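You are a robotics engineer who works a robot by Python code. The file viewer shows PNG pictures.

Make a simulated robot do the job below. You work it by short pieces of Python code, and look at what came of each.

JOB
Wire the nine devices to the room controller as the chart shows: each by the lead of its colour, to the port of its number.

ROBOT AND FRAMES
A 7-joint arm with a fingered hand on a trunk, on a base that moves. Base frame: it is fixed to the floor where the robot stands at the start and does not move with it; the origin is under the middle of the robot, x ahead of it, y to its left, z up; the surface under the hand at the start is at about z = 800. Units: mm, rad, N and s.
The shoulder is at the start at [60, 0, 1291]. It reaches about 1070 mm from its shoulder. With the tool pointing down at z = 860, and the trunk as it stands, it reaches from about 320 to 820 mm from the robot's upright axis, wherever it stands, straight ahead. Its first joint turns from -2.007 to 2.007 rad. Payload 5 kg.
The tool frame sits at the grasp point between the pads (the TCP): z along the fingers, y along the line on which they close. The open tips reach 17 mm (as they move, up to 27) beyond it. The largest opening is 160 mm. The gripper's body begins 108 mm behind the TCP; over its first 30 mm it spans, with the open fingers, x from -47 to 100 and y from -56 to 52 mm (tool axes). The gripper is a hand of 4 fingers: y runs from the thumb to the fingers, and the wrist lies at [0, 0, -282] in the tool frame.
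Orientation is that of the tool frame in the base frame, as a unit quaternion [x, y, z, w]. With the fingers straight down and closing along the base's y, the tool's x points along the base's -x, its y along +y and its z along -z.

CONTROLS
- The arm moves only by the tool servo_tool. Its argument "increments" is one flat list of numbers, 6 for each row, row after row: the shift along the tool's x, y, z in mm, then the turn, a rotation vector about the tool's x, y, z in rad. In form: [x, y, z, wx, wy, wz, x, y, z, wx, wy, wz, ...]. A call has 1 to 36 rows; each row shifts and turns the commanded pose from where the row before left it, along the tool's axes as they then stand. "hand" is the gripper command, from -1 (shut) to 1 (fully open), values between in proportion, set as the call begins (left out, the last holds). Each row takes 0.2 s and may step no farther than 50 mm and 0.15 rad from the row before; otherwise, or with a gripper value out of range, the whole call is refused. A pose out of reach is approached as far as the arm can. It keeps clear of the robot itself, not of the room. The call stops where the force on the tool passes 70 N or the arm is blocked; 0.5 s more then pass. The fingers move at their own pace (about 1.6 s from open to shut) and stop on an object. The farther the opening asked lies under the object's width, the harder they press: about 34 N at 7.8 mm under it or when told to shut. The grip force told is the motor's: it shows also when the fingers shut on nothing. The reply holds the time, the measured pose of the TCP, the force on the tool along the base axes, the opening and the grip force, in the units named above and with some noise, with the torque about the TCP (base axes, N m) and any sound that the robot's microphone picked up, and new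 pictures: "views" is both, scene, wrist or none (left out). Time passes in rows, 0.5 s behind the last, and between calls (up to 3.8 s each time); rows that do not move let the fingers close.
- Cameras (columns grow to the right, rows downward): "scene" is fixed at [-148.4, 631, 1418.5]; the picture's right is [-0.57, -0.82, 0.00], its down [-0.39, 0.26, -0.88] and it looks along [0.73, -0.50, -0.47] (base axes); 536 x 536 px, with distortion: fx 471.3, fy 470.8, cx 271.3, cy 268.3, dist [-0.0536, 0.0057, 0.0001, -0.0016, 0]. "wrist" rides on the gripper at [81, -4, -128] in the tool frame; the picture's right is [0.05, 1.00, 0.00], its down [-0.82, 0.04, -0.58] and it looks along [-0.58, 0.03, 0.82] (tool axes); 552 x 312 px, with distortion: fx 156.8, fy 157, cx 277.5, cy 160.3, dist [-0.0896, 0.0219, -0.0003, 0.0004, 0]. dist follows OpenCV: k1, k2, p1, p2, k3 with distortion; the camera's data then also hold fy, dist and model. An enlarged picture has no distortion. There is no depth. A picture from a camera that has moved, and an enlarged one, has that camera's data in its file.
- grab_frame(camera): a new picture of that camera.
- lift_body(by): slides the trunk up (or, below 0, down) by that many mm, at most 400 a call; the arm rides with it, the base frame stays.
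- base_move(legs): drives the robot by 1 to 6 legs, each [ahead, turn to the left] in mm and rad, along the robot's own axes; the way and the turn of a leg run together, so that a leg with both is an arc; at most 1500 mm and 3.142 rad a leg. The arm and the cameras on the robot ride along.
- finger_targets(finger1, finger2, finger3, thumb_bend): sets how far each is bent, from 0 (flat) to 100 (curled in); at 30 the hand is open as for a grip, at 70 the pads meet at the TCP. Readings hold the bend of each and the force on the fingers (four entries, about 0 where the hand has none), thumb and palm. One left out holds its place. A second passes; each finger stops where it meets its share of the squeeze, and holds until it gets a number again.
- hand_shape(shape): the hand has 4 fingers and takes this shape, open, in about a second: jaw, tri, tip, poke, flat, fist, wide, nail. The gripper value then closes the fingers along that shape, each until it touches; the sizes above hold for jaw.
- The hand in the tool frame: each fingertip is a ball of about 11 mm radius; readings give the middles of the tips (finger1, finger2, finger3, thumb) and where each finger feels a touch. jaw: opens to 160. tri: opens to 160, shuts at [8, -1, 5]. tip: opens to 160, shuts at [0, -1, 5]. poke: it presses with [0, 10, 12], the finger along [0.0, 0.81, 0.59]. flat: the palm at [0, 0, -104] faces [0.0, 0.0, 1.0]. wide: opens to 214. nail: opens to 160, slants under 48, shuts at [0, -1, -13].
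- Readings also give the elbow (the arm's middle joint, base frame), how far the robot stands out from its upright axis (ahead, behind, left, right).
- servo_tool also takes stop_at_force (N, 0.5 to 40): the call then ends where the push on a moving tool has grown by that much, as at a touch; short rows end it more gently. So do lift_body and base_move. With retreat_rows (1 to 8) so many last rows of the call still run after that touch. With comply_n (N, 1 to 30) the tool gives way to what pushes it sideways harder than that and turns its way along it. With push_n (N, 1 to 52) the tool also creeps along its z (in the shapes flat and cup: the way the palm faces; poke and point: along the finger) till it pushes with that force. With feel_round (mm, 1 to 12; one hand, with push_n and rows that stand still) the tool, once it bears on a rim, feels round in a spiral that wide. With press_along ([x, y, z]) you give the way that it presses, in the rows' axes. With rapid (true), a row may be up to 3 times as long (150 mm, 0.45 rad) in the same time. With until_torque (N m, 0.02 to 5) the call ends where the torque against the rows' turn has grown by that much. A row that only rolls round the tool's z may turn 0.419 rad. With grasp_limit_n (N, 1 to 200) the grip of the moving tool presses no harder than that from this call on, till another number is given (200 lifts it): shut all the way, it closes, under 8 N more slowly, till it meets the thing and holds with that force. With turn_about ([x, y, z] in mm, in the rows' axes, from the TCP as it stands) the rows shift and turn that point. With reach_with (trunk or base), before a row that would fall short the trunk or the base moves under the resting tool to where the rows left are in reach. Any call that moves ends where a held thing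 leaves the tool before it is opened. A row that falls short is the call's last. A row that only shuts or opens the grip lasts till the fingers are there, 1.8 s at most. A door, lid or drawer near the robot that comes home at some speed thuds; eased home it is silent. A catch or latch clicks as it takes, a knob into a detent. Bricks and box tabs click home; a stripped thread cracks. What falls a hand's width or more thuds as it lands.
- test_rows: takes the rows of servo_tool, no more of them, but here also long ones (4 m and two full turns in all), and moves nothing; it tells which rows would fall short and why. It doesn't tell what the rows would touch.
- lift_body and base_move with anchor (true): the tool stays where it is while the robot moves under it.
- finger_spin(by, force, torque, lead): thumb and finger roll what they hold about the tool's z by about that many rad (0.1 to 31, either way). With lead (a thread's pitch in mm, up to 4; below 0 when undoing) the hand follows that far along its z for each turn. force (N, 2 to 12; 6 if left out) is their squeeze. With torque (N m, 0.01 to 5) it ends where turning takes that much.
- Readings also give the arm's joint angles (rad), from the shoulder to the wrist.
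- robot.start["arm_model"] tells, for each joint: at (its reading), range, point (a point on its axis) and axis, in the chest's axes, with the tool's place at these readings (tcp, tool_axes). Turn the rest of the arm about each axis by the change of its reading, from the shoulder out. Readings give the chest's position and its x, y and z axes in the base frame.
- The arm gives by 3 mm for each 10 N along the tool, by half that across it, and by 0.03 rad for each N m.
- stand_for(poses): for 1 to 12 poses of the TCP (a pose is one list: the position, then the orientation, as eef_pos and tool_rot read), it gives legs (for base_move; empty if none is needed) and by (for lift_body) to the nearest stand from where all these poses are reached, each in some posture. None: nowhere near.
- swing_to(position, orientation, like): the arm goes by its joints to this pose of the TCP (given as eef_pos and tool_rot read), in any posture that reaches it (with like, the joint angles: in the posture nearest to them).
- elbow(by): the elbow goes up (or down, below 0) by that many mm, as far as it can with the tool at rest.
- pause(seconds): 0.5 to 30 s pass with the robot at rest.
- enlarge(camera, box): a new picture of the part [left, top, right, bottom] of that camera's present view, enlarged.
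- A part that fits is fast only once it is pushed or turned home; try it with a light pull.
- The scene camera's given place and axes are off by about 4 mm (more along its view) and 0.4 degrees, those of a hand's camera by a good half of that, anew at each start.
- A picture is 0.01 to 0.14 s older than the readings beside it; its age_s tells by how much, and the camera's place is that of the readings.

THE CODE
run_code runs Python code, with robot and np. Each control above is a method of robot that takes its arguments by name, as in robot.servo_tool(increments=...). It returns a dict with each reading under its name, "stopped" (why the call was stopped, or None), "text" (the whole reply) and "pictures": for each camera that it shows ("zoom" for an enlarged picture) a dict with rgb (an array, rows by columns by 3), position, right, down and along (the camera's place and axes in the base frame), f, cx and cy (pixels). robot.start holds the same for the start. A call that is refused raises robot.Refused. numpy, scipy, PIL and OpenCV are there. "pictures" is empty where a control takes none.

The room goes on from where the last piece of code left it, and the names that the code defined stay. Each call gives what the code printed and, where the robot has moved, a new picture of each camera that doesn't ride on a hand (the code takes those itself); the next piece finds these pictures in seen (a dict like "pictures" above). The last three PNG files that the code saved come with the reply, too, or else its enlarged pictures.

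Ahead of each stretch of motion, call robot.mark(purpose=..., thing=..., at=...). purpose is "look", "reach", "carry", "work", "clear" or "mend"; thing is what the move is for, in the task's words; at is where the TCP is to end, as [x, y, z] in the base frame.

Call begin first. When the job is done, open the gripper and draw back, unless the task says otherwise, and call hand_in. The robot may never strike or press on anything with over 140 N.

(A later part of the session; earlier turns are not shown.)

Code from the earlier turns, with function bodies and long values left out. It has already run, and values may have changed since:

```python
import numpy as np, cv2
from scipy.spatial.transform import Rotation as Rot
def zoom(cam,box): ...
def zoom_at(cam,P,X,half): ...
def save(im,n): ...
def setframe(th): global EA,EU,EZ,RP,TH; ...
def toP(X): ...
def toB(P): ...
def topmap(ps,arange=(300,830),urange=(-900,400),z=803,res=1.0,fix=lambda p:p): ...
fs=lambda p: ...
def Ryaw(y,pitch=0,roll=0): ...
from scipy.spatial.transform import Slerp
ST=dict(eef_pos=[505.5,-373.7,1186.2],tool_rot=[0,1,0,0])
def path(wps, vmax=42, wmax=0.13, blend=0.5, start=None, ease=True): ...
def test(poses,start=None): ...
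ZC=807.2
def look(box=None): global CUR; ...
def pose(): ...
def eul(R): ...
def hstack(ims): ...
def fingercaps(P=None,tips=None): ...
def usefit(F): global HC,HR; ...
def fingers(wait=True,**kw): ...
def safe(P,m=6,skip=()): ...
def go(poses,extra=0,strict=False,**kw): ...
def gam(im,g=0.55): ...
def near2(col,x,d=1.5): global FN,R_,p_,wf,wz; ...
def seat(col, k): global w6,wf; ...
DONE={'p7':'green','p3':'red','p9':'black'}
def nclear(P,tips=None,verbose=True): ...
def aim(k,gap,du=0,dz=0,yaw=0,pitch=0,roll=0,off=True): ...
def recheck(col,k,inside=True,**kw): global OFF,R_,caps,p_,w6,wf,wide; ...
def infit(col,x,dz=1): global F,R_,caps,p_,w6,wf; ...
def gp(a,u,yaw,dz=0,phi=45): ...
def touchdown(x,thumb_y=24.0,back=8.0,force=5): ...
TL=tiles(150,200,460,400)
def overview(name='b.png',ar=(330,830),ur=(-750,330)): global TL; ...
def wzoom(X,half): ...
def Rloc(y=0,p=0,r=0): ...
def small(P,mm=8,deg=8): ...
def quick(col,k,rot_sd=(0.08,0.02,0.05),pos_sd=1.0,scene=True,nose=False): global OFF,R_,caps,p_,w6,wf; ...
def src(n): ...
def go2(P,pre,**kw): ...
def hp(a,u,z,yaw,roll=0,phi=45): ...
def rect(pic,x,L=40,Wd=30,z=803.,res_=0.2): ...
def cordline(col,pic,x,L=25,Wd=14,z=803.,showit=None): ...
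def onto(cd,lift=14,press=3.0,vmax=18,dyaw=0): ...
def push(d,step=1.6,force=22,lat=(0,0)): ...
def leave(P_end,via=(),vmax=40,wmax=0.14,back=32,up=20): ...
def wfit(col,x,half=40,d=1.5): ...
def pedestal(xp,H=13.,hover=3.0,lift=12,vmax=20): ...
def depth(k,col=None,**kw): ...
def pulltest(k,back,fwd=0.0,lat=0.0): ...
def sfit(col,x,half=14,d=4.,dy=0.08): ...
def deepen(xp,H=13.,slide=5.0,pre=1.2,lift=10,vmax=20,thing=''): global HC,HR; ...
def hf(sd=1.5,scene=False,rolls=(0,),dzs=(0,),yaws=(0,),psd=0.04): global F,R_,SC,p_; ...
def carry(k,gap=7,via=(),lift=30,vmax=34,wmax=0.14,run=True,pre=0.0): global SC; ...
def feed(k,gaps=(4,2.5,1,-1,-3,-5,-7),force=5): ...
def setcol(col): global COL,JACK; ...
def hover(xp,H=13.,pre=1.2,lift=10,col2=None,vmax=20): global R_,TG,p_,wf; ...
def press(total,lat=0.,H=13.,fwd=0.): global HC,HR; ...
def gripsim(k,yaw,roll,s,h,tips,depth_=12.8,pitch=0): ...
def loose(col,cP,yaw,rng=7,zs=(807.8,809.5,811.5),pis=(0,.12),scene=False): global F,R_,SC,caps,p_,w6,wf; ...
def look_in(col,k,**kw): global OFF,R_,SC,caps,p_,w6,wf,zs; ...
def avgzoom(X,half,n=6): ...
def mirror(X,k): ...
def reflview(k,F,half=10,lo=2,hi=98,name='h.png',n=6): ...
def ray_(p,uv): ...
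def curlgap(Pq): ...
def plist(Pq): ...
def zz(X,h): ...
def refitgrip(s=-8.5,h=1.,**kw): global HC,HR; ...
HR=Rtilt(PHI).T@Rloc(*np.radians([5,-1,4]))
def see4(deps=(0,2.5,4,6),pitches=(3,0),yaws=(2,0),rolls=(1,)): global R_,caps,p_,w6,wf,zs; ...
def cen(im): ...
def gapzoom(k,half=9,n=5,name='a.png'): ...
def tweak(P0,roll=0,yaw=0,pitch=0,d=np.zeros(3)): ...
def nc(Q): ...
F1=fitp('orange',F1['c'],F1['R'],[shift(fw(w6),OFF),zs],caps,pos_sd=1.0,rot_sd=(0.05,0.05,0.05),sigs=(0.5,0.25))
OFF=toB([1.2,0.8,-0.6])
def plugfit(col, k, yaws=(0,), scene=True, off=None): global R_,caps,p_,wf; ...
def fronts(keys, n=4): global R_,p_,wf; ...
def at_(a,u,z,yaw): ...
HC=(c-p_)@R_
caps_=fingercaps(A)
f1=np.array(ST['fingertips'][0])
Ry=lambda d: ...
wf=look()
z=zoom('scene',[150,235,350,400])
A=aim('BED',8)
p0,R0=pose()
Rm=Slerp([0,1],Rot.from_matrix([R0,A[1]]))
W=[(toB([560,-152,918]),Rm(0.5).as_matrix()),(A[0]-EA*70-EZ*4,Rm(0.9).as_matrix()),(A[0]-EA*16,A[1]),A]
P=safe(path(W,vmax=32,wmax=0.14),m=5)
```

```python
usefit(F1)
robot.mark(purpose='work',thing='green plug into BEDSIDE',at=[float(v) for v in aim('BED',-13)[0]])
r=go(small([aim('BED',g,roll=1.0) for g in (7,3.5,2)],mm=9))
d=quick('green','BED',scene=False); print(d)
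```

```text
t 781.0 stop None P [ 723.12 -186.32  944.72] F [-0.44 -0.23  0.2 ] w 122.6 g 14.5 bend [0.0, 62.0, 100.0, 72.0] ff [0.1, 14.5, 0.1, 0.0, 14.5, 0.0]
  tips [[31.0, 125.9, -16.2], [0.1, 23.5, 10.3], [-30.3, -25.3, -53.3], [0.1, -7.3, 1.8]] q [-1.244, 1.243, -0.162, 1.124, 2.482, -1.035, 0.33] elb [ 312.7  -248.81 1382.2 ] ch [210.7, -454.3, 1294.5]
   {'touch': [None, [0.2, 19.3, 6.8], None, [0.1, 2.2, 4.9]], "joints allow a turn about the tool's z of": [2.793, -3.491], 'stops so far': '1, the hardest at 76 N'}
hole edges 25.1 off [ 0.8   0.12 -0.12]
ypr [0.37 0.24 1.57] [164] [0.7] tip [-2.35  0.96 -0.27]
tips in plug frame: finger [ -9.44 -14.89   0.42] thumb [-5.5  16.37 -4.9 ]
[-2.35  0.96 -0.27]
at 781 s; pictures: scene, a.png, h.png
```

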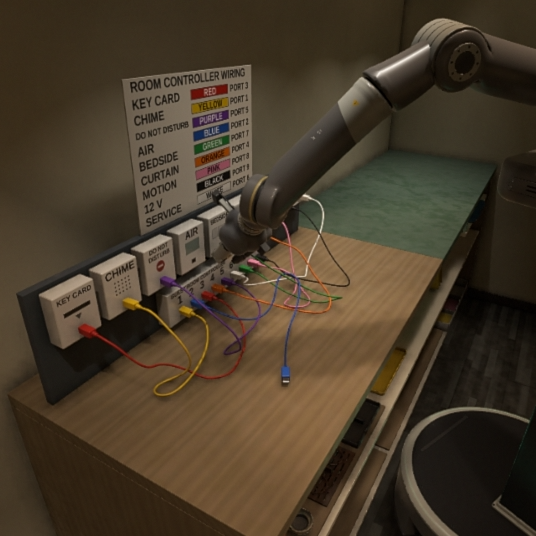

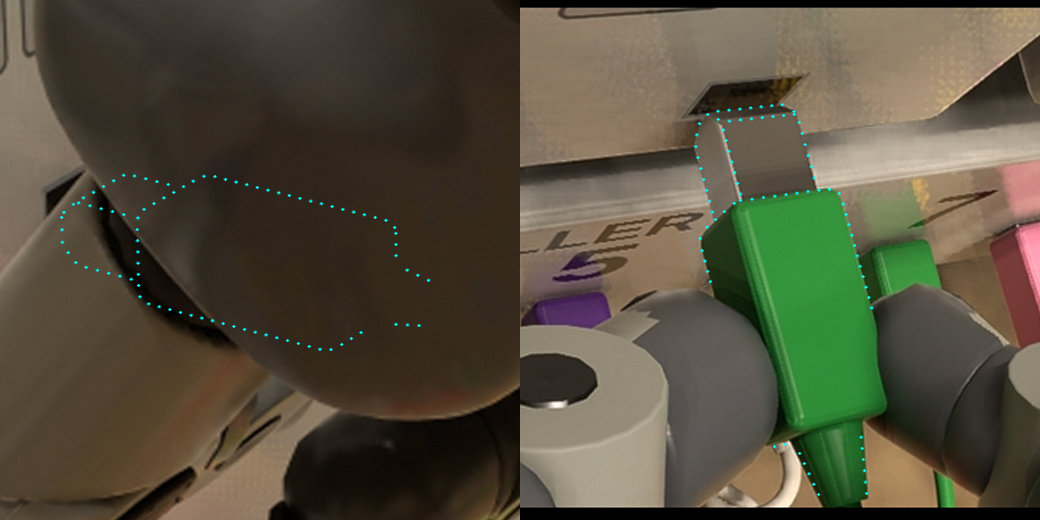

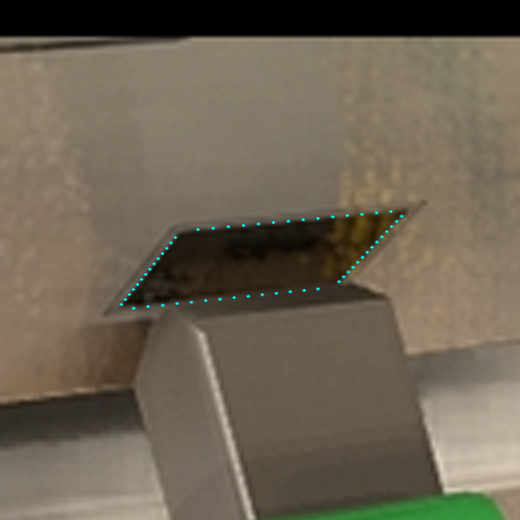

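```python
r=push(10,step=1.25,force=4,lat=(-0.9,0.6)); d=depth('BED',deps=(0,2.5,5,8)); print(d)
```

```text
t 783.3 stop stopped in row 8: the force on the tool changed by as much as was asked; the commanded pose now lies on the row's line, as far along as the tool got P [ 731.19 -189.3   945.78] F [ 1.64  0.66 -0.2 ] w 120.6 g 14.9 bend [0.0, 62.0, 100.0, 74.0] ff [0.0, 14.3, 0.0, 0.0, 15.2, 0.0]
  tips [[31.0, 125.9, -16.2], [0.1, 23.5, 10.3], [-30.3, -25.3, -53.3], [0.3, -4.7, 0.2]] q [-1.229, 1.253, -0.157, 1.1, 2.48, -1.038, 0.314] elb [ 317.24 -251.84 1376.7 ] ch [210.7, -454.2, 1294.5]
   {'touch': [None, [-1.1, 18.3, 9.0], None, [-1.0, 2.6, 4.6]], "joints allow a turn about the tool's z of": [2.793, -3.491], 'stops so far': '1, the hardest at 76 N', 'stopped in row 8': "the force on the tool changed by as much as was asked; the commanded pose now lies on the row's line, as far along as the tool got"}
holes [('AIR', np.float64(1.05))] off [0.5  1.26 0.4 ] res [-0. -0.]
ypr [ 1.88  1.03 -3.18] tip [ 4.75 -0.79  1.2 ] [1.04] [104]
tips in plug frame: finger [ -9.12 -13.98  -1.19] thumb [-5.97 15.8  -1.87]
[ 4.75 -0.79  1.2 ]
at 783 s; pictures: scene, a.png
```

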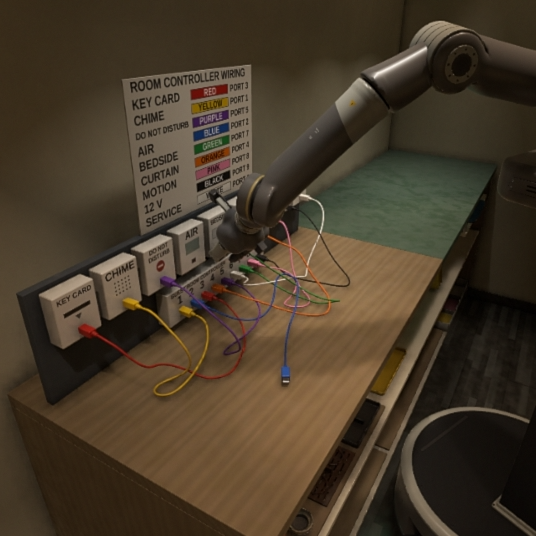

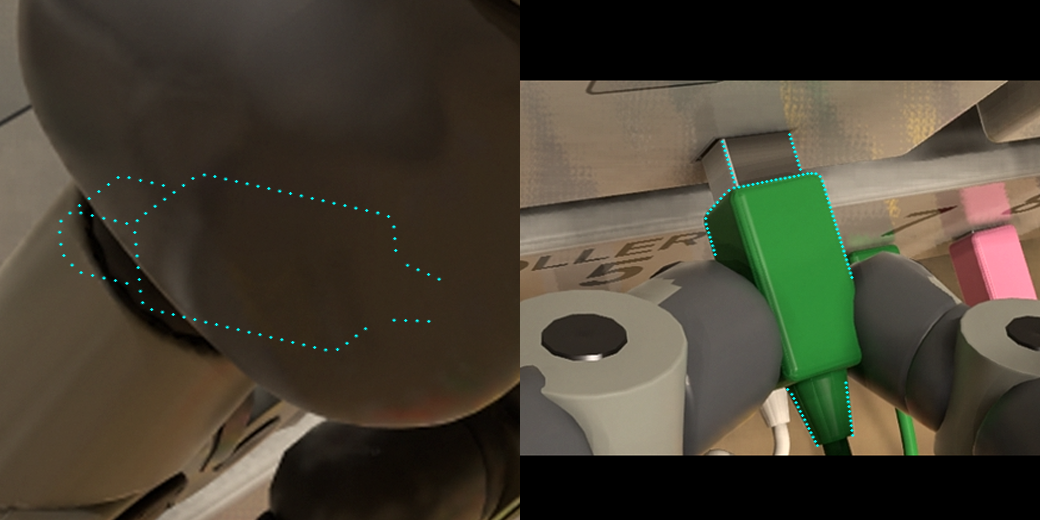

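```python
r=push(13,force=17,lat=(0.5,-0.3)); d=depth('BED',deps=(5,8,10,11.5,12.8)); print(d)
for (a,b,r_),n in zip(fingercaps((pose()[0]+OFF,pose()[1])),['ftip','flink','fmid','fdip','ttip','tlink','tmid','tdip']): print(n,round(762.9-max(toP(a)[0],toP(b)[0])-r_,1),end='; ')
```

```text
t 785.5 stop None P [ 739.78 -185.89  943.95] F [-10.04   0.75  -0.2 ] w 118.2 g 15.4 bend [0.0, 61.0, 100.0, 75.0] ff [0.1, 14.8, 0.0, 0.0, 15.4, 0.0]
  tips [[31.0, 125.9, -16.2], [0.6, 25.4, 11.5], [-30.3, -25.3, -53.3], [-0.3, -2.6, -0.8]] q [-1.21, 1.281, -0.141, 1.035, 2.499, -1.066, 0.29] elb [ 323.9  -253.43 1366.4 ] ch [210.6, -455.6, 1293.2]
   {'touch': [None, [0.0, 20.9, 7.6], None, [-0.7, 4.5, 2.9]], "joints allow a turn about the tool's z of": [2.793, -3.491], 'heard': 'snap', 'stops so far': '1, the hardest at 76 N'}
holes [('AIR', np.float64(1.04))] off [1.28 0.11 0.35] res [-0. -0.]
ypr [0.9  1.28 0.23] tip [11.95 -0.52  0.33] [1.17] [72]
tips in plug frame: finger [ -6.29 -14.94  -1.28] thumb [-5.69 15.6  -3.01]
[11.95 -0.52  0.33]
ftip 10.1; flink 11.1; fmid 26.6; fdip 19.4; ttip 8.0; tlink 9.0; tmid 14.7; tdip 5.4;
at 786 s; pictures: scene, a.png
```

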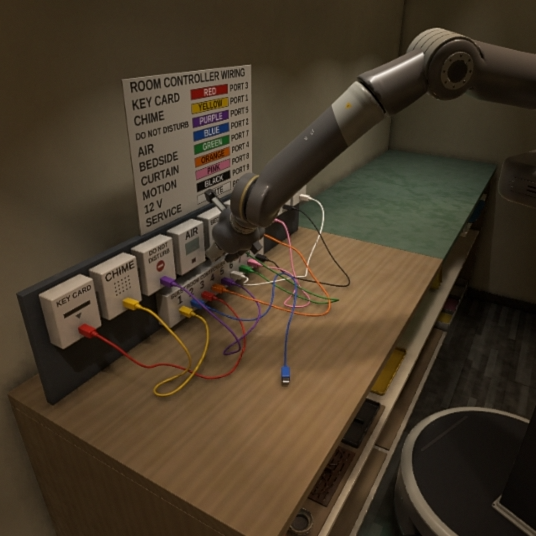

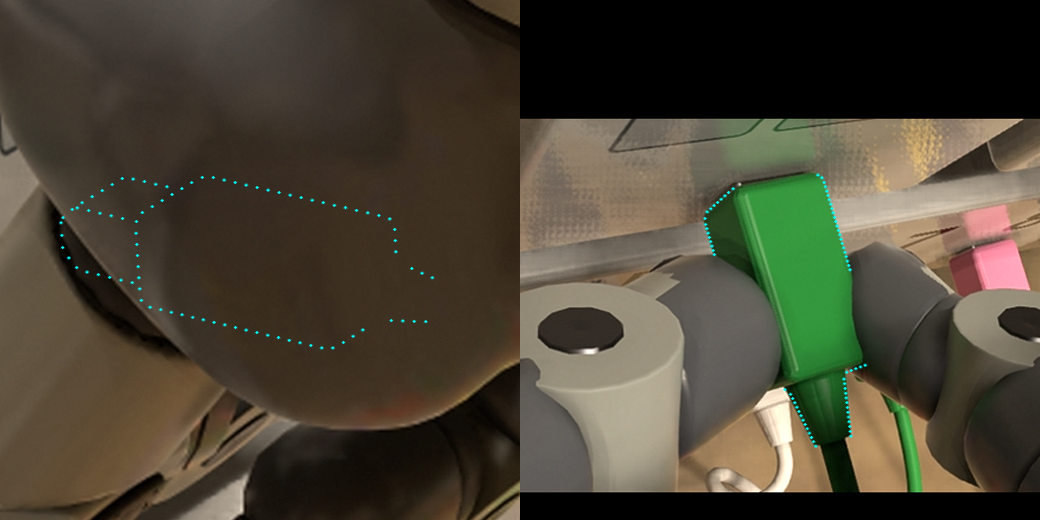

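```python
r,f,d=pulltest('BED',8.0,fwd=2.0)
```

```text
t 786.9 stop None P [ 738.29 -186.42  945.36] F [ 5.55  1.92 -1.7 ] w 119.4 g 15.5 bend [0.0, 61.0, 100.0, 74.0] ff [0.0, 14.5, 0.0, 0.1, 16.1, 0.0]
  tips [[31.0, 125.9, -16.2], [0.6, 25.4, 11.5], [-30.3, -25.3, -53.3], [-0.3, -2.6, -0.8]] q [-1.216, 1.265, -0.147, 1.068, 2.48, -1.047, 0.302] elb [ 318.6  -254.58 1373.8 ] ch [213.2, -454.9, 1293.4]
   {'mean force': [2.69, 3.84, -0.83], 'touch': [None, [-0.3, 20.1, 8.3], None, [0.3, 4.2, 4.2]], "joints allow a turn about the tool's z of": [2.793, -3.491], 'stops so far': '1, the hardest at 76 N'}
holes [('AIR', np.float64(1.05))] off [ 1.36 -0.38  0.26] res [ 0. -0.]
ypr [1.16 2.63 2.01] tip [11.79 -0.74  0.37] [1.13] [70]
tips in plug frame: finger [ -7.46 -15.58  -0.39] thumb [-6.88 14.9  -3.02]
pull [ 4.07  2.33 -0.83] depth [11.79 -0.74  0.37]
at 787 s; pictures: scene, a.png
```

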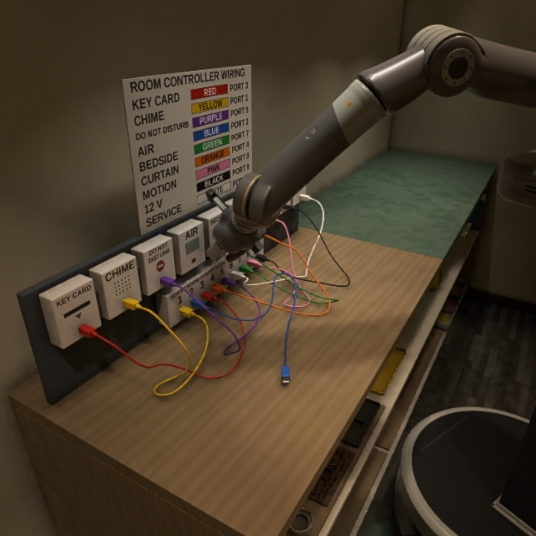

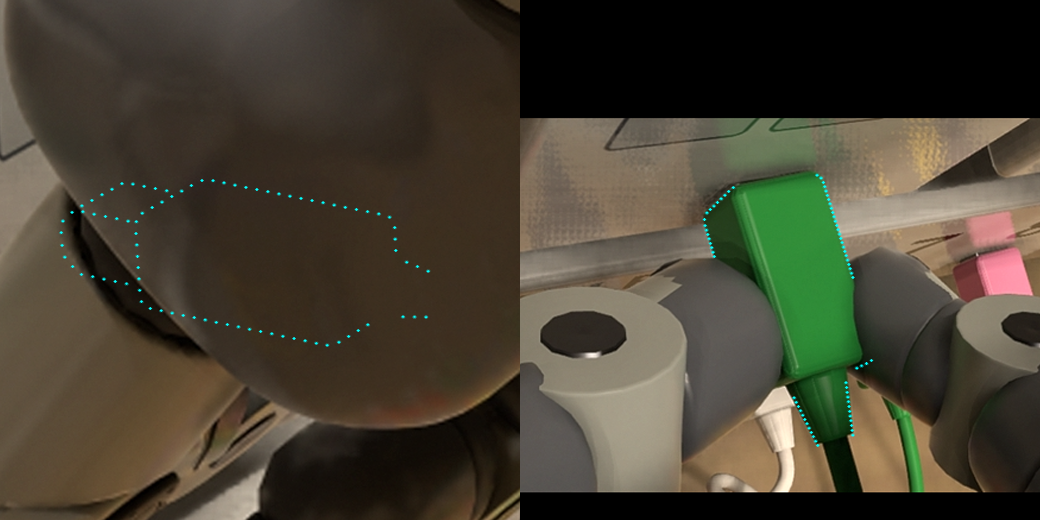

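```python
robot.mark(purpose='clear',thing='green plug',at=[float(v) for v in pose()[0]])
r=fingers(finger2=60,thumb_bend=68.5,wait=False)
im=seat('green','BED'); save(im,'h.png'); DONE['BED']='green'
SC=robot.grab_frame(camera='scene')['pictures']['scene']
overview(ur=(-560,200)); z=zoom('scene',[200,225,370,395]); save(gam(z['rgb']),'a.png')
```

```text
t 788.1 stop None P [ 735.22 -187.63  944.76] F [ 0.01 -0.22  0.3 ] w 130.4 g 0.2 bend [0.0, 60.0, 100.0, 69.0] ff [0.0, 0.1, 0.1, 0.0, 0.0, 0.1]
  tips [[31.0, 125.9, -16.2], [-0.5, 30.8, 8.4], [-30.3, -25.3, -53.3], [-0.6, -14.5, 3.9]] q [-1.218, 1.265, -0.147, 1.072, 2.484, -1.052, 0.305] elb [ 319.92 -253.65 1373.4 ] ch [210.7, -454.9, 1294.6]
   {'mean force': [0.65, 0.75, -0.14], 'stops so far': '1, the hardest at 76 N'}
seat: gap -0.0 roll 0.0 score 0.28 holes 1
at 788 s; pictures: scene, h.png, b.png, a.png
```

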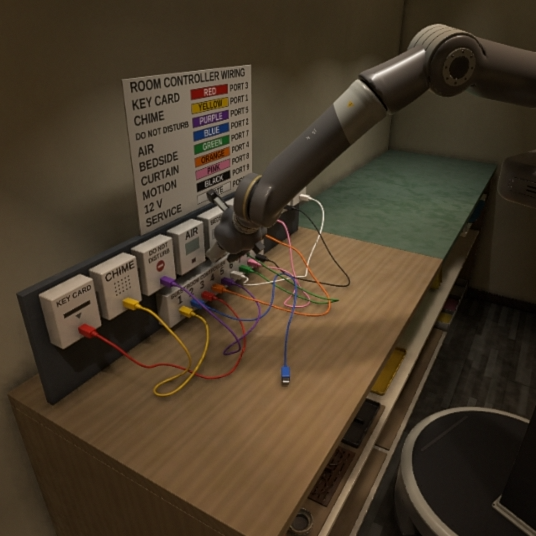

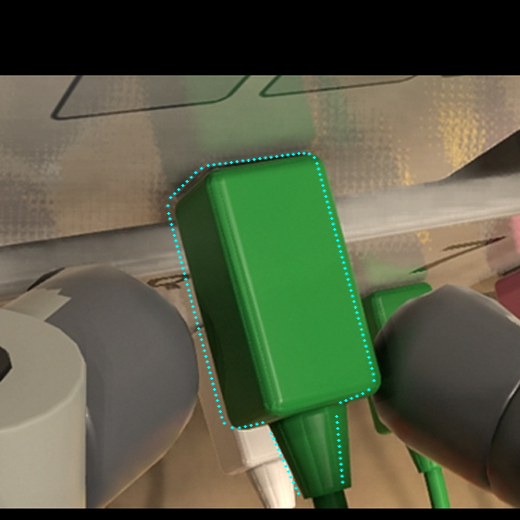

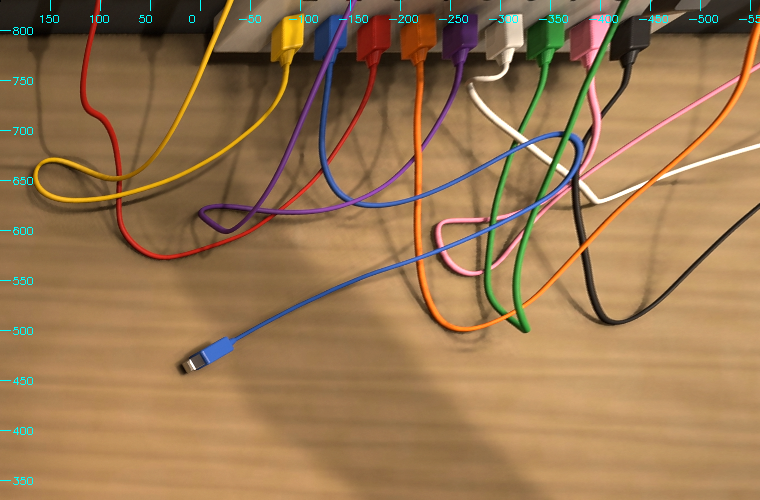

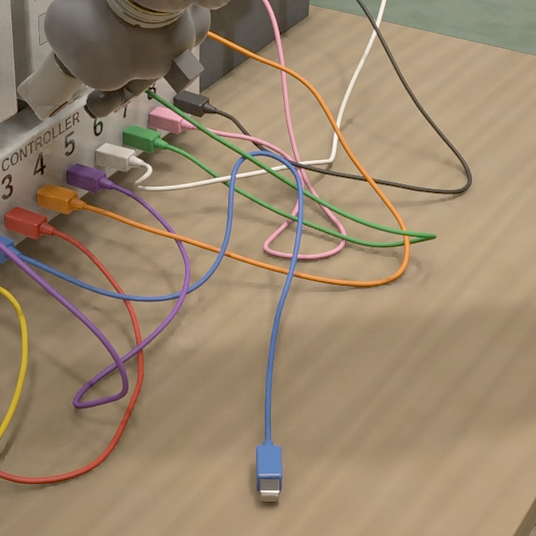

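```python
xb1,im=sfit('blue',np.array([477,-10,np.radians(117)]),d=3.); save(im,'a.png')
z=zoom('scene',[175,320,265,410]); z2=zoom('scene',[250,245,330,325]); save(hstack([gam(z['rgb']),gam(z2['rgb'])]),'b.png')
save(topmap(TL,(520,720),(-110,190),res=0.35,fix=fs),'h.png')
```

```text
blue [474.15  -5.84   2.09] 119.8 [171] [0.95]
at 788 s; pictures: a.png, b.png, h.png
```

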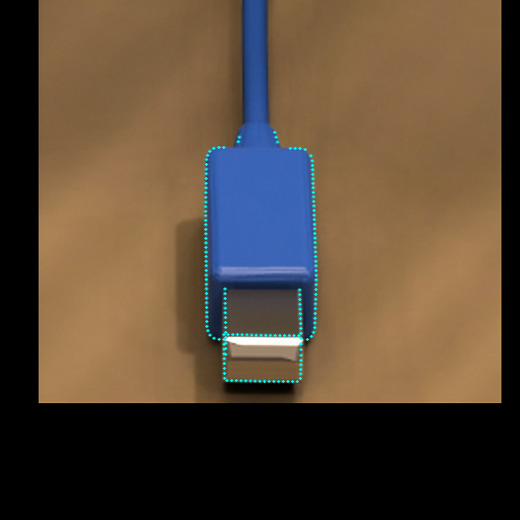

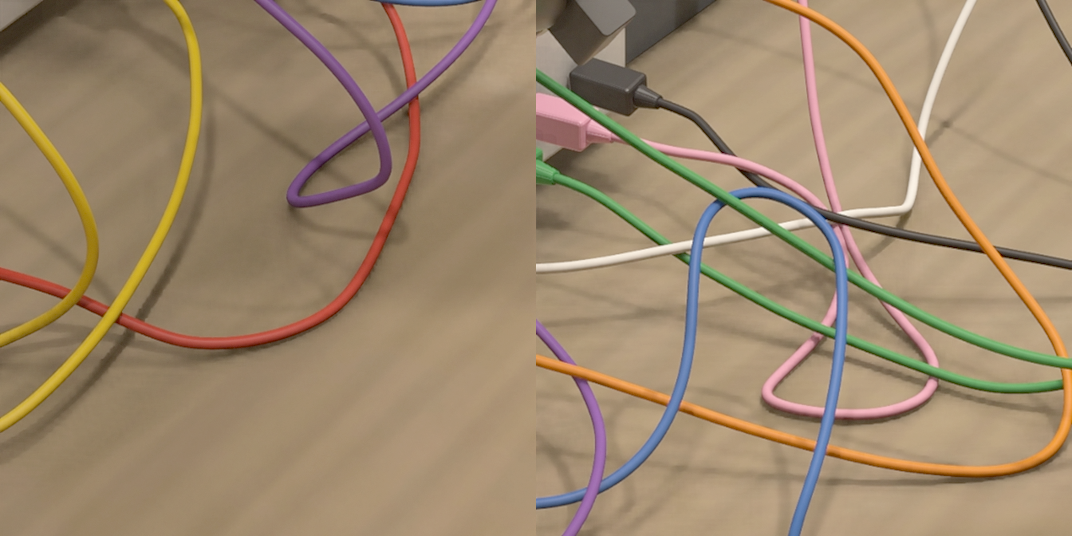

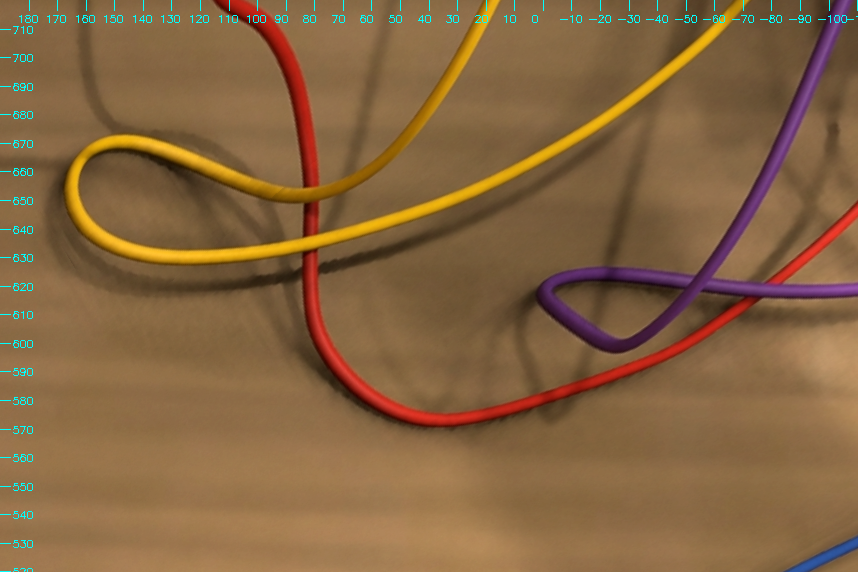

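```python
setcol('blue'); x=xb1.copy(); Pe=gp(*x,dz=16)
P=safe(leave([(Pe[0]+EZ*32-Ryaw(x[2])[:,0]*8,Pe[1]),Pe],via=[hp(600,-135,985,25),hp(495,-45,935,95)],vmax=38),m=2.5); t=test(P)['text']; assert t.startswith('every row')
f1=np.array(ST['fingertips'][0])
print([tuple(toP(p[0]+p[1]@f1).round()) for p in P[::2]])
robot.mark(purpose='reach',thing='blue plug',at=[float(v) for v in Pe[0]])
r=go(P); fingers(finger2=64,thumb_bend=63.5); x=near2('blue',x); save(cv2.resize(wf['rgb'],None,fx=2,fy=2,interpolation=cv2.INTER_CUBIC),'w.png')
```

```text
{'table': (14.5, 'f2tip', 21), 'dev': (23.9, 'thtip', 0)}
22 every row is in reach
fingertips at the last pose, as now bent (base frame): [[508.0, 303.0, 866.0], [456.0, 222.0, 828.0], [477.0, 140.0, 850.0], [433.0, 184.0, 831.0]]
[(np.float64(696.0), np.float64(-294.0), np.float64(1026.0)), (np.float64(665.0), np.float64(-291.0), np.float64(1042.0)), (np.float64(663.0), np.float64(-279.0), np.float64(1034.0)), (np.float64(662.0), np.float64(-258.0), np.float64(1025.0)), (np.float64(664.0), np.float64(-225.0), np.float64(1016.0)), (np.float64(664.0), np.float64(-181.0), np.float64(1005.0)), (np.float64(658.0), np.float64(-132.0), np.float64(994.0)), (np.float64(643.0), np.float64(-79.0), np.float64(983.0)), (np.float64(622.0), np.float64(-26.0), np.float64(964.0)), (np.float64(602.0), np.float64(24.0), np.float64(924.0)), (np.float64(586.0), np.float64(54.0), np.float64(878.0))]
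t 793.4 stop None P [484.99 -12.49 832.81] F [-0.36 -0.05 -0.1 ] w 132.9 g 0.0 bend [0.0, 60.0, 100.0, 68.0] ff [0.0, 0.1, 0.0, 0.0, 0.0, 0.1]
  tips [[31.0, 125.9, -16.2], [0.5, 29.7, 6.0], [-30.3, -25.3, -53.3], [0.2, -16.5, 4.1]] q [-0.337, 1.812, 1.232, 1.239, -1.105, 0.927, -0.017] elb [ 429.49 -515.8  1187.3 ] ch [212.7, -454.8, 1292.6]
   {"joints allow a turn about the tool's z of": [4.189, -2.967], 'stops so far': '1, the hardest at 76 N'}
t 794.3 stop None P [485.05 -12.37 832.88] F [-0.01  0.22  0.3 ] w 142.6 g 0.0 bend [0.0, 64.0, 100.0, 63.0] ff [0.0, 0.1, 0.0, 0.0, 0.0, 0.0]
  tips [[31.0, 125.9, -16.2], [-0.3, 22.3, 6.2], [-30.3, -25.3, -53.3], [-0.4, -27.0, 3.6]] q [-0.337, 1.81, 1.232, 1.241, -1.107, 0.925, -0.014] elb [ 429.49 -515.8  1187.3 ] ch [212.6, -454.7, 1292.6]
   {'mean force': [0.22, 0.07, 0.03], 'stops so far': '1, the hardest at 76 N'}
blue [474.73  -4.15   2.1 ] 807.6885498594378 [192] [0.96] tips in plug frame: finger [ -8.28 -27.14  20.58] thumb [-9.82 22.17 22.38]
at 794 s; pictures: scene, a.png, w.png
```

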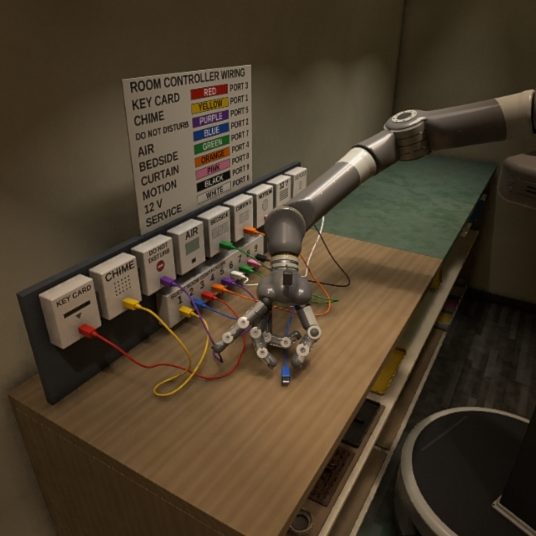

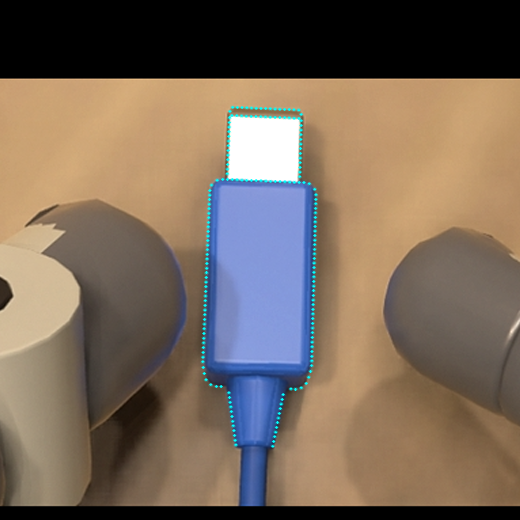

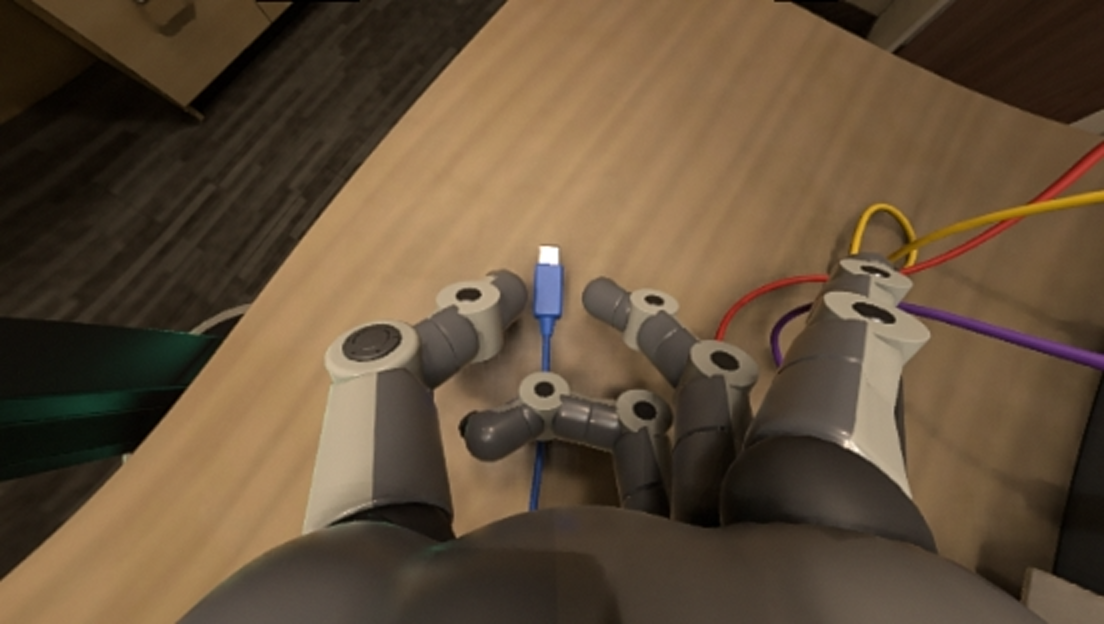

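```python
SC=robot.grab_frame(camera='scene')['pictures']['scene']
z=zoom('scene',[170,280,300,410]); save(gam(z['rgb']),'b.png')
w=zoom('wrist',[330,80,500,250]); save(w['rgb'],'w.png')
```

```text
at 794 s; pictures: b.png, w.png
```

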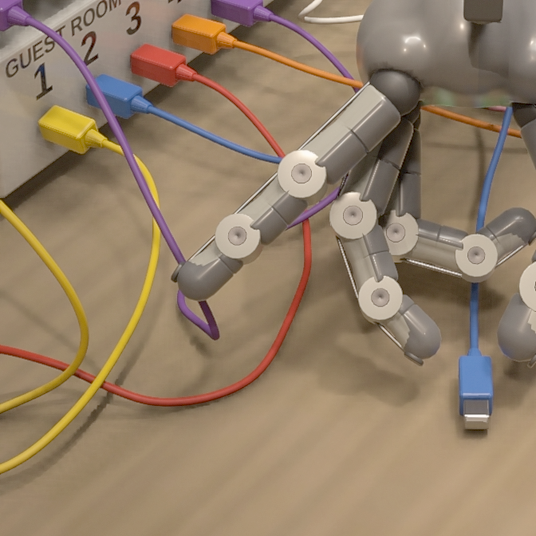

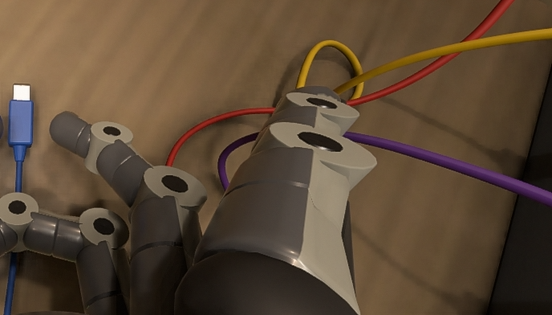

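```python
r=fingers(finger1=48)
r=touchdown(x,thumb_y=26.5,back=9,force=4); print(r['touch'])
assert r['touch'][3] is not None or r['touch'][1] is not None
fingers(finger2=69.5,thumb_bend=69.5,wait=False); F=infit('blue',x)
SC=robot.grab_frame(camera='scene')['pictures']['scene']
z=zoom('scene',[170,280,300,410]); save(gam(z['rgb']),'b.png'); save(cv2.resize(wf['rgb'],None,fx=2,fy=2,interpolation=cv2.INTER_CUBIC),'w.png')
```

```text
t 797.1 stop None P [485.04 -12.36 832.89] F [-1.13  0.42 -0.6 ] w 77.8 g 0.1 bend [45.0, 64.0, 100.0, 63.0] ff [0.1, 0.0, 0.0, 0.0, 0.1, 0.0]
  tips [[29.9, 60.5, 8.5], [-0.3, 22.3, 6.2], [-30.3, -25.3, -53.3], [-0.4, -27.0, 3.6]] q [-0.337, 1.81, 1.232, 1.241, -1.107, 0.925, -0.014] elb [ 429.49 -515.8  1187.3 ] ch [212.6, -454.7, 1292.6]
   {'mean force': [-0.12, -0.17, 0.28], 'stops so far': '1, the hardest at 76 N'}
t 799.2 stop stopped in row 7: the force on the tool changed by as much as was asked; the commanded pose now lies on the row's line, as far along as the tool got P [481.68 -14.19 818.98] F [ 1.31 -0.51  2.6 ] w 72.2 g 1.3 bend [48.0, 64.0, 100.0, 63.0] ff [0.0, 0.0, 0.0, 0.0, 2.4, 0.0]
  tips [[30.0, 55.2, 7.0], [-0.3, 22.3, 6.2], [-30.3, -25.3, -53.3], [0.2, -27.6, 4.9]] q [-0.344, 1.831, 1.222, 1.22, -1.1, 0.923, -0.044] elb [ 424.54 -514.58 1176.6 ] ch [212.6, -454.8, 1292.6]
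   {'touch': [None, None, None, [-7.0, -30.5, 19.3]], "joints allow a turn about the tool's z of": [4.189, -2.793], 'stops so far': '1, the hardest at 76 N', 'stopped in row 7': "the force on the tool changed by as much as was asked; the commanded pose now lies on the row's line, as far along as the tool got"}
[None, None, None, [-7.0, -30.5, 19.3]]
t 800.5 stop None P [479.58 -14.55 819.74] F [-0.27 -0.1   3.7 ] w 63.5 g 11.5 bend [48.0, 67.0, 100.0, 69.0] ff [0.0, 9.7, 0.0, 0.0, 13.0, 0.0]
  tips [[30.0, 55.2, 7.0], [-0.3, 15.7, 7.5], [-30.3, -25.3, -53.3], [0.6, -17.1, 6.2]] q [-0.342, 1.831, 1.222, 1.225, -1.1, 0.922, -0.04] elb [ 426.61 -511.35 1179.1 ] ch [212.5, -454.9, 1292.6]
   {'mean force': [-0.08, -0.16, 2.71], 'touch': [None, [-0.4, 7.6, 7.8], None, [-3.1, -11.2, 11.8]], 'stops so far': '1, the hardest at 76 N'}
plug [473.57  -4.12 808.58] ypr [120.34   3.8   -1.23] [136] [0.92]
tips in plug frame: finger [ -7.37 -15.75   4.81] thumb [-7.61 17.01  7.1 ]
at 800 s; pictures: scene, a.png, b.png, w.png
```

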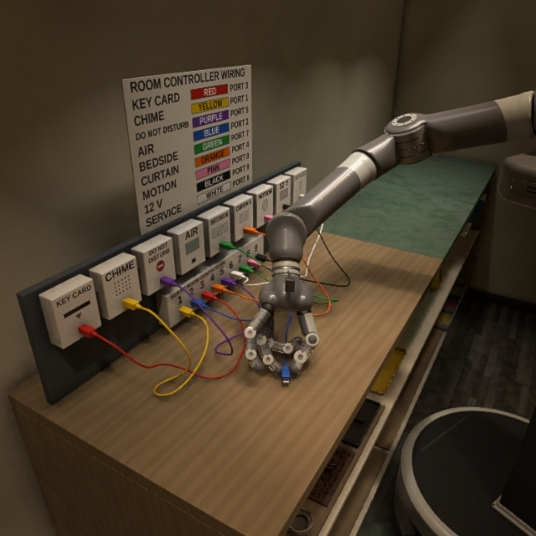

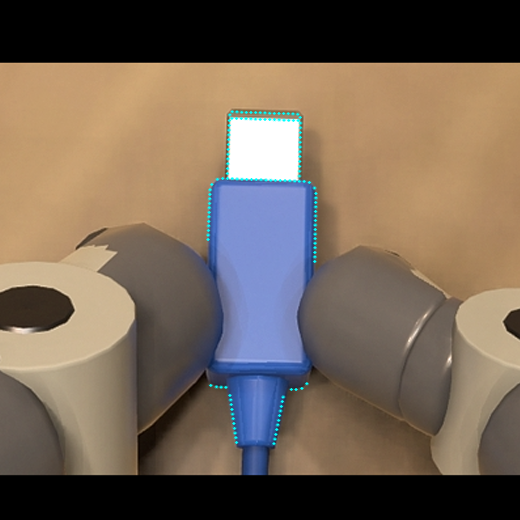

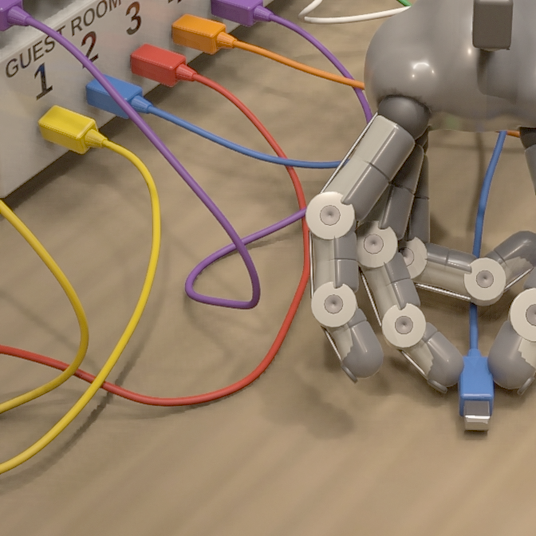

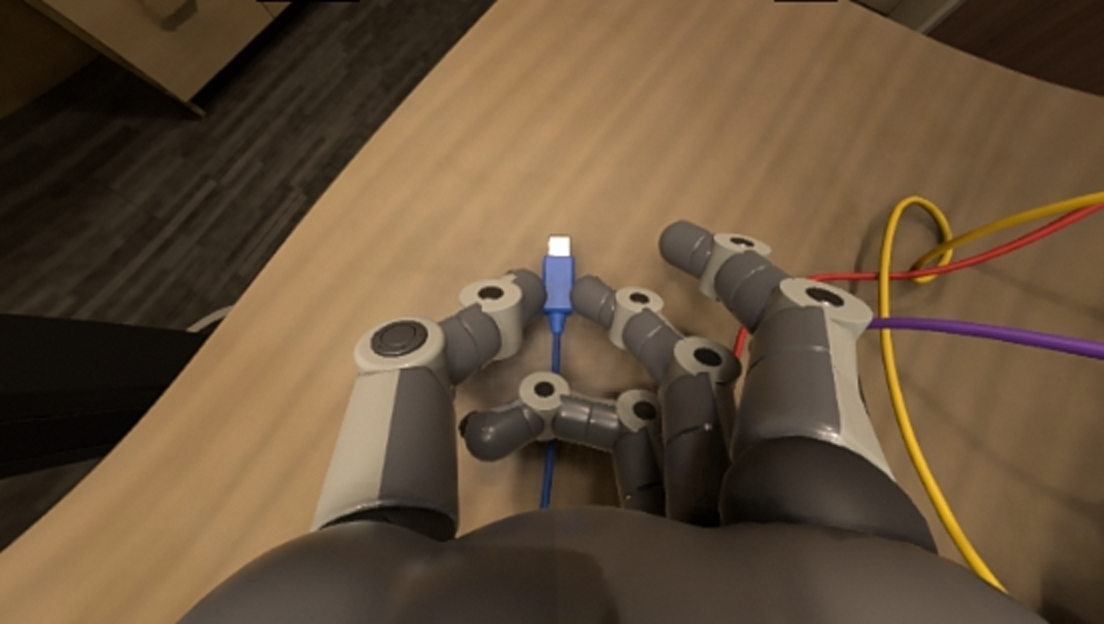

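```python
pic=fs(zoom_at('scene',SC,toB([574,35,803]),45))
xr=cordline('red',pic,[574,33,np.radians(92)],L=14,Wd=12,showit='b.png')
p0,R0=pose(); y0=eul(R0@HR)[0]
f,t=np.array(ST['fingertips'][1]),np.array(ST['fingertips'][3]); m=((f+t)/2-HC)@HR; pt=HC+HR[:,0]*m[0]
yg=82; TG=at_(xr[0],xr[1],ZC+4,yg)
W=[(p0+EZ*14,R0),at_(530,22,ZC+16,96),at_(xr[0]-2,xr[1],ZC+15,yg),(TG[0]+EZ*4,TG[1])]
P=safe(path(W,vmax=18,wmax=0.12)); test(P)
```

```text
cord red [573.56  32.98   1.61] yaw 92.2 n 47 s -13.599999999999902 14.0 width 4.6
{'table': (7.5, 'thtip', 8)}
9 every row is in reach
fingertips at the last pose, as now bent (base frame): [[552.0, 310.0, 841.0], [521.0, 279.0, 819.0], [500.0, 206.0, 841.0], [490.0, 268.0, 821.0]]
at 800 s; pictures: scene, b.png
```

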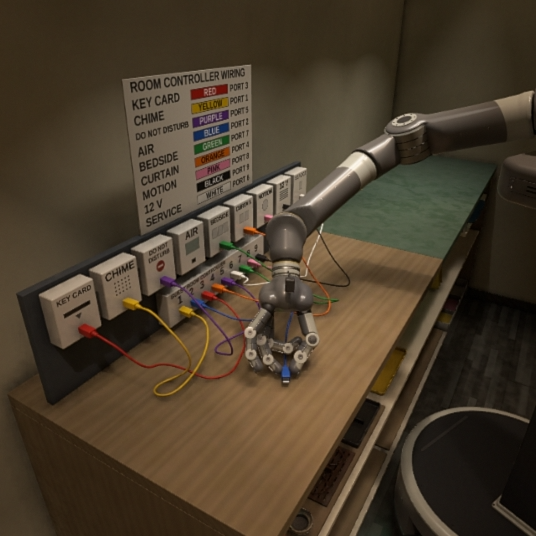

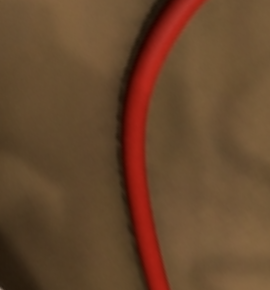

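```python
robot.mark(purpose='work',thing='blue plug',at=[float(v) for v in TG[0]])
r=go2(P,EZ*1.0); p_,R_=pose(); print('err',(p_-TG[0])@(TG[1]@HR))
hf()
SC=robot.grab_frame(camera='scene')['pictures']['scene']
z=zoom('scene',[195,325,275,405]); w=wzoom(p_+R_@HC-R_@HR[:,0]*8,75); save(hstack([gam(z['rgb']),w['rgb']]),'b.png')
```

```text
t 802.9 stop None P [574.5   29.07 826.14] F [-0.11  0.94  0.4 ] w 64.2 g 9.0 bend [48.0, 67.0, 100.0, 69.0] ff [0.0, 9.2, 0.0, 0.0, 9.1, 0.0]
  tips [[30.0, 55.2, 7.0], [0.2, 14.6, 7.0], [-30.3, -25.3, -53.3], [0.2, -19.3, 5.8]] q [-0.463, 1.618, 0.93, 1.319, -1.131, 0.188, 1.115] elb [ 434.85 -472.02 1253.2 ] ch [211.7, -454.6, 1295.4]
   {'touch': [None, [-0.1, 7.1, 8.0], None, [-1.5, -8.7, 8.1]], "joints allow a turn about the tool's z of": [4.014, -4.189], 'stops so far': '1, the hardest at 76 N'}
err [ 0.57 -1.64  3.69]
plug [575.73  41.13 814.54] ypr [80.38  3.86 -5.49] off [0. 0. 0.] [140] [0.92]
tips in plug frame: finger [ -7.1  -15.83   4.87] thumb [-8.75 17.82  8.83]
rel to hand [-1.26  4.22 -5.48]
at 803 s; pictures: scene, a.png, b.png
```

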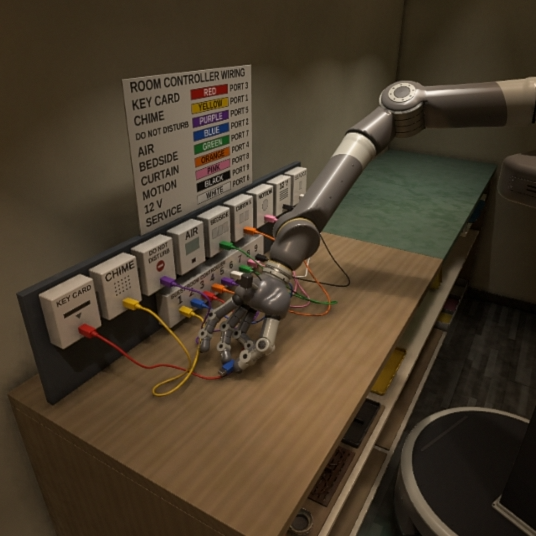

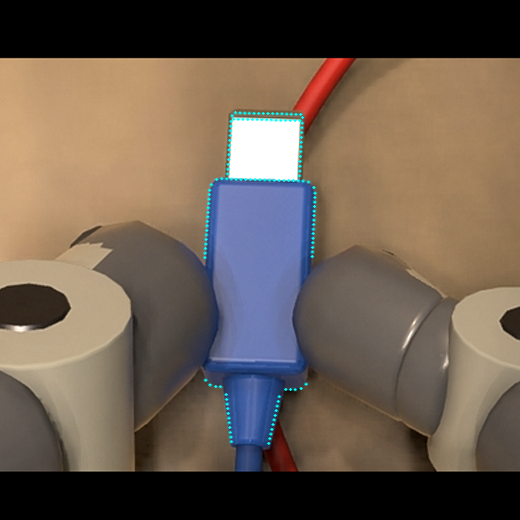

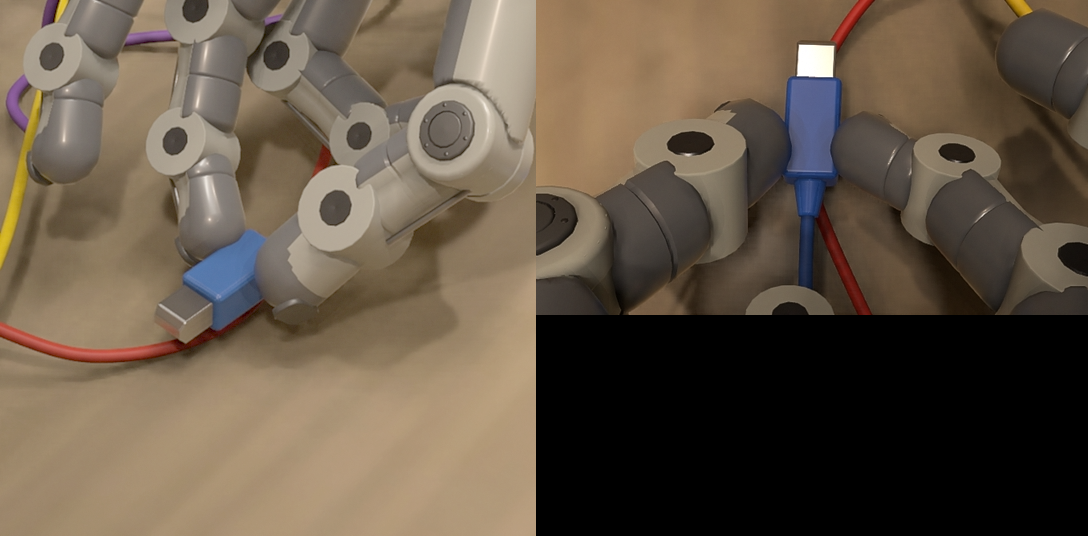

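```python
r=press(9.5,lat=0.3,H=4.); hf(rolls=(-.1,0,.1))
```

```text
t 804.0 stop None P [572.41  27.72 819.9 ] F [-1.13 -1.46  7.5 ] w 64.6 g 11.8 bend [48.0, 68.0, 100.0, 69.0] ff [0.1, 9.7, 0.1, 0.0, 14.2, 0.0]
  tips [[30.0, 55.2, 7.0], [0.2, 14.6, 7.0], [-30.3, -25.3, -53.3], [0.2, -19.3, 5.8]] q [-0.463, 1.635, 0.932, 1.309, -1.129, 0.182, 1.103] elb [ 434.46 -472.61 1246.7 ] ch [211.5, -454.6, 1295.9]
   {'touch': [None, [0.6, 7.3, 8.0], None, [-3.0, -13.6, 12.1]], "joints allow a turn about the tool's z of": [4.014, -4.189], 'stops so far': '1, the hardest at 76 N'}
pads [ -6.68 -15.31   3.09] [-8.27 18.56  4.05]
plug [572.99  40.01 810.87] ypr [80.32  1.56 -2.67] off [0. 0. 0.] [144] [0.91]
tips in plug frame: finger [ -6.84 -16.12   3.29] thumb [-8.55 17.66  5.78]
rel to hand [-1.41  2.07 -2.88]
at 804 s; pictures: scene, a.png
```

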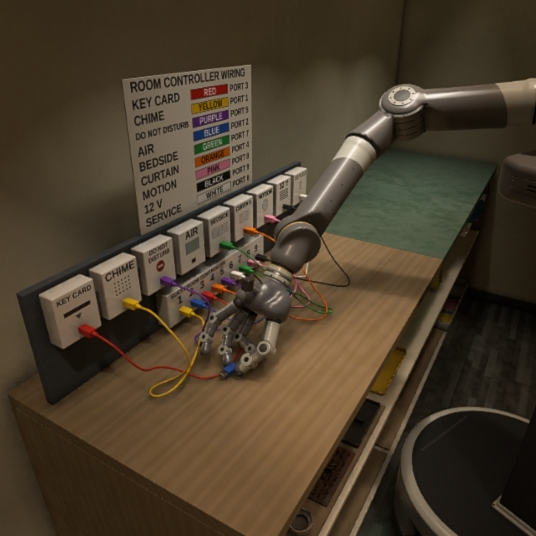

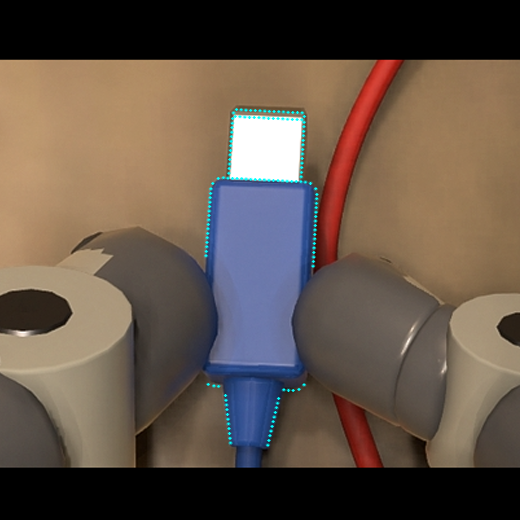

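```python
hf(sd=3,scene=True,rolls=(-.1,0),dzs=(0,-2.5))
z=zoom('scene',[210,345,260,395]); save(gam(z['rgb']),'b.png')
```

```text
plug [572.57  41.   809.96] ypr [80.24 -3.61 -4.54] off [-0.58  0.75  0.1 ] [134, 146] [0.82, 0.94]
tips in plug frame: finger [ -6.62 -16.24   4.39] thumb [-8.29 17.43  8.14]
rel to hand [-1.47 -3.1  -4.76]
at 804 s; pictures: a.png, b.png
```

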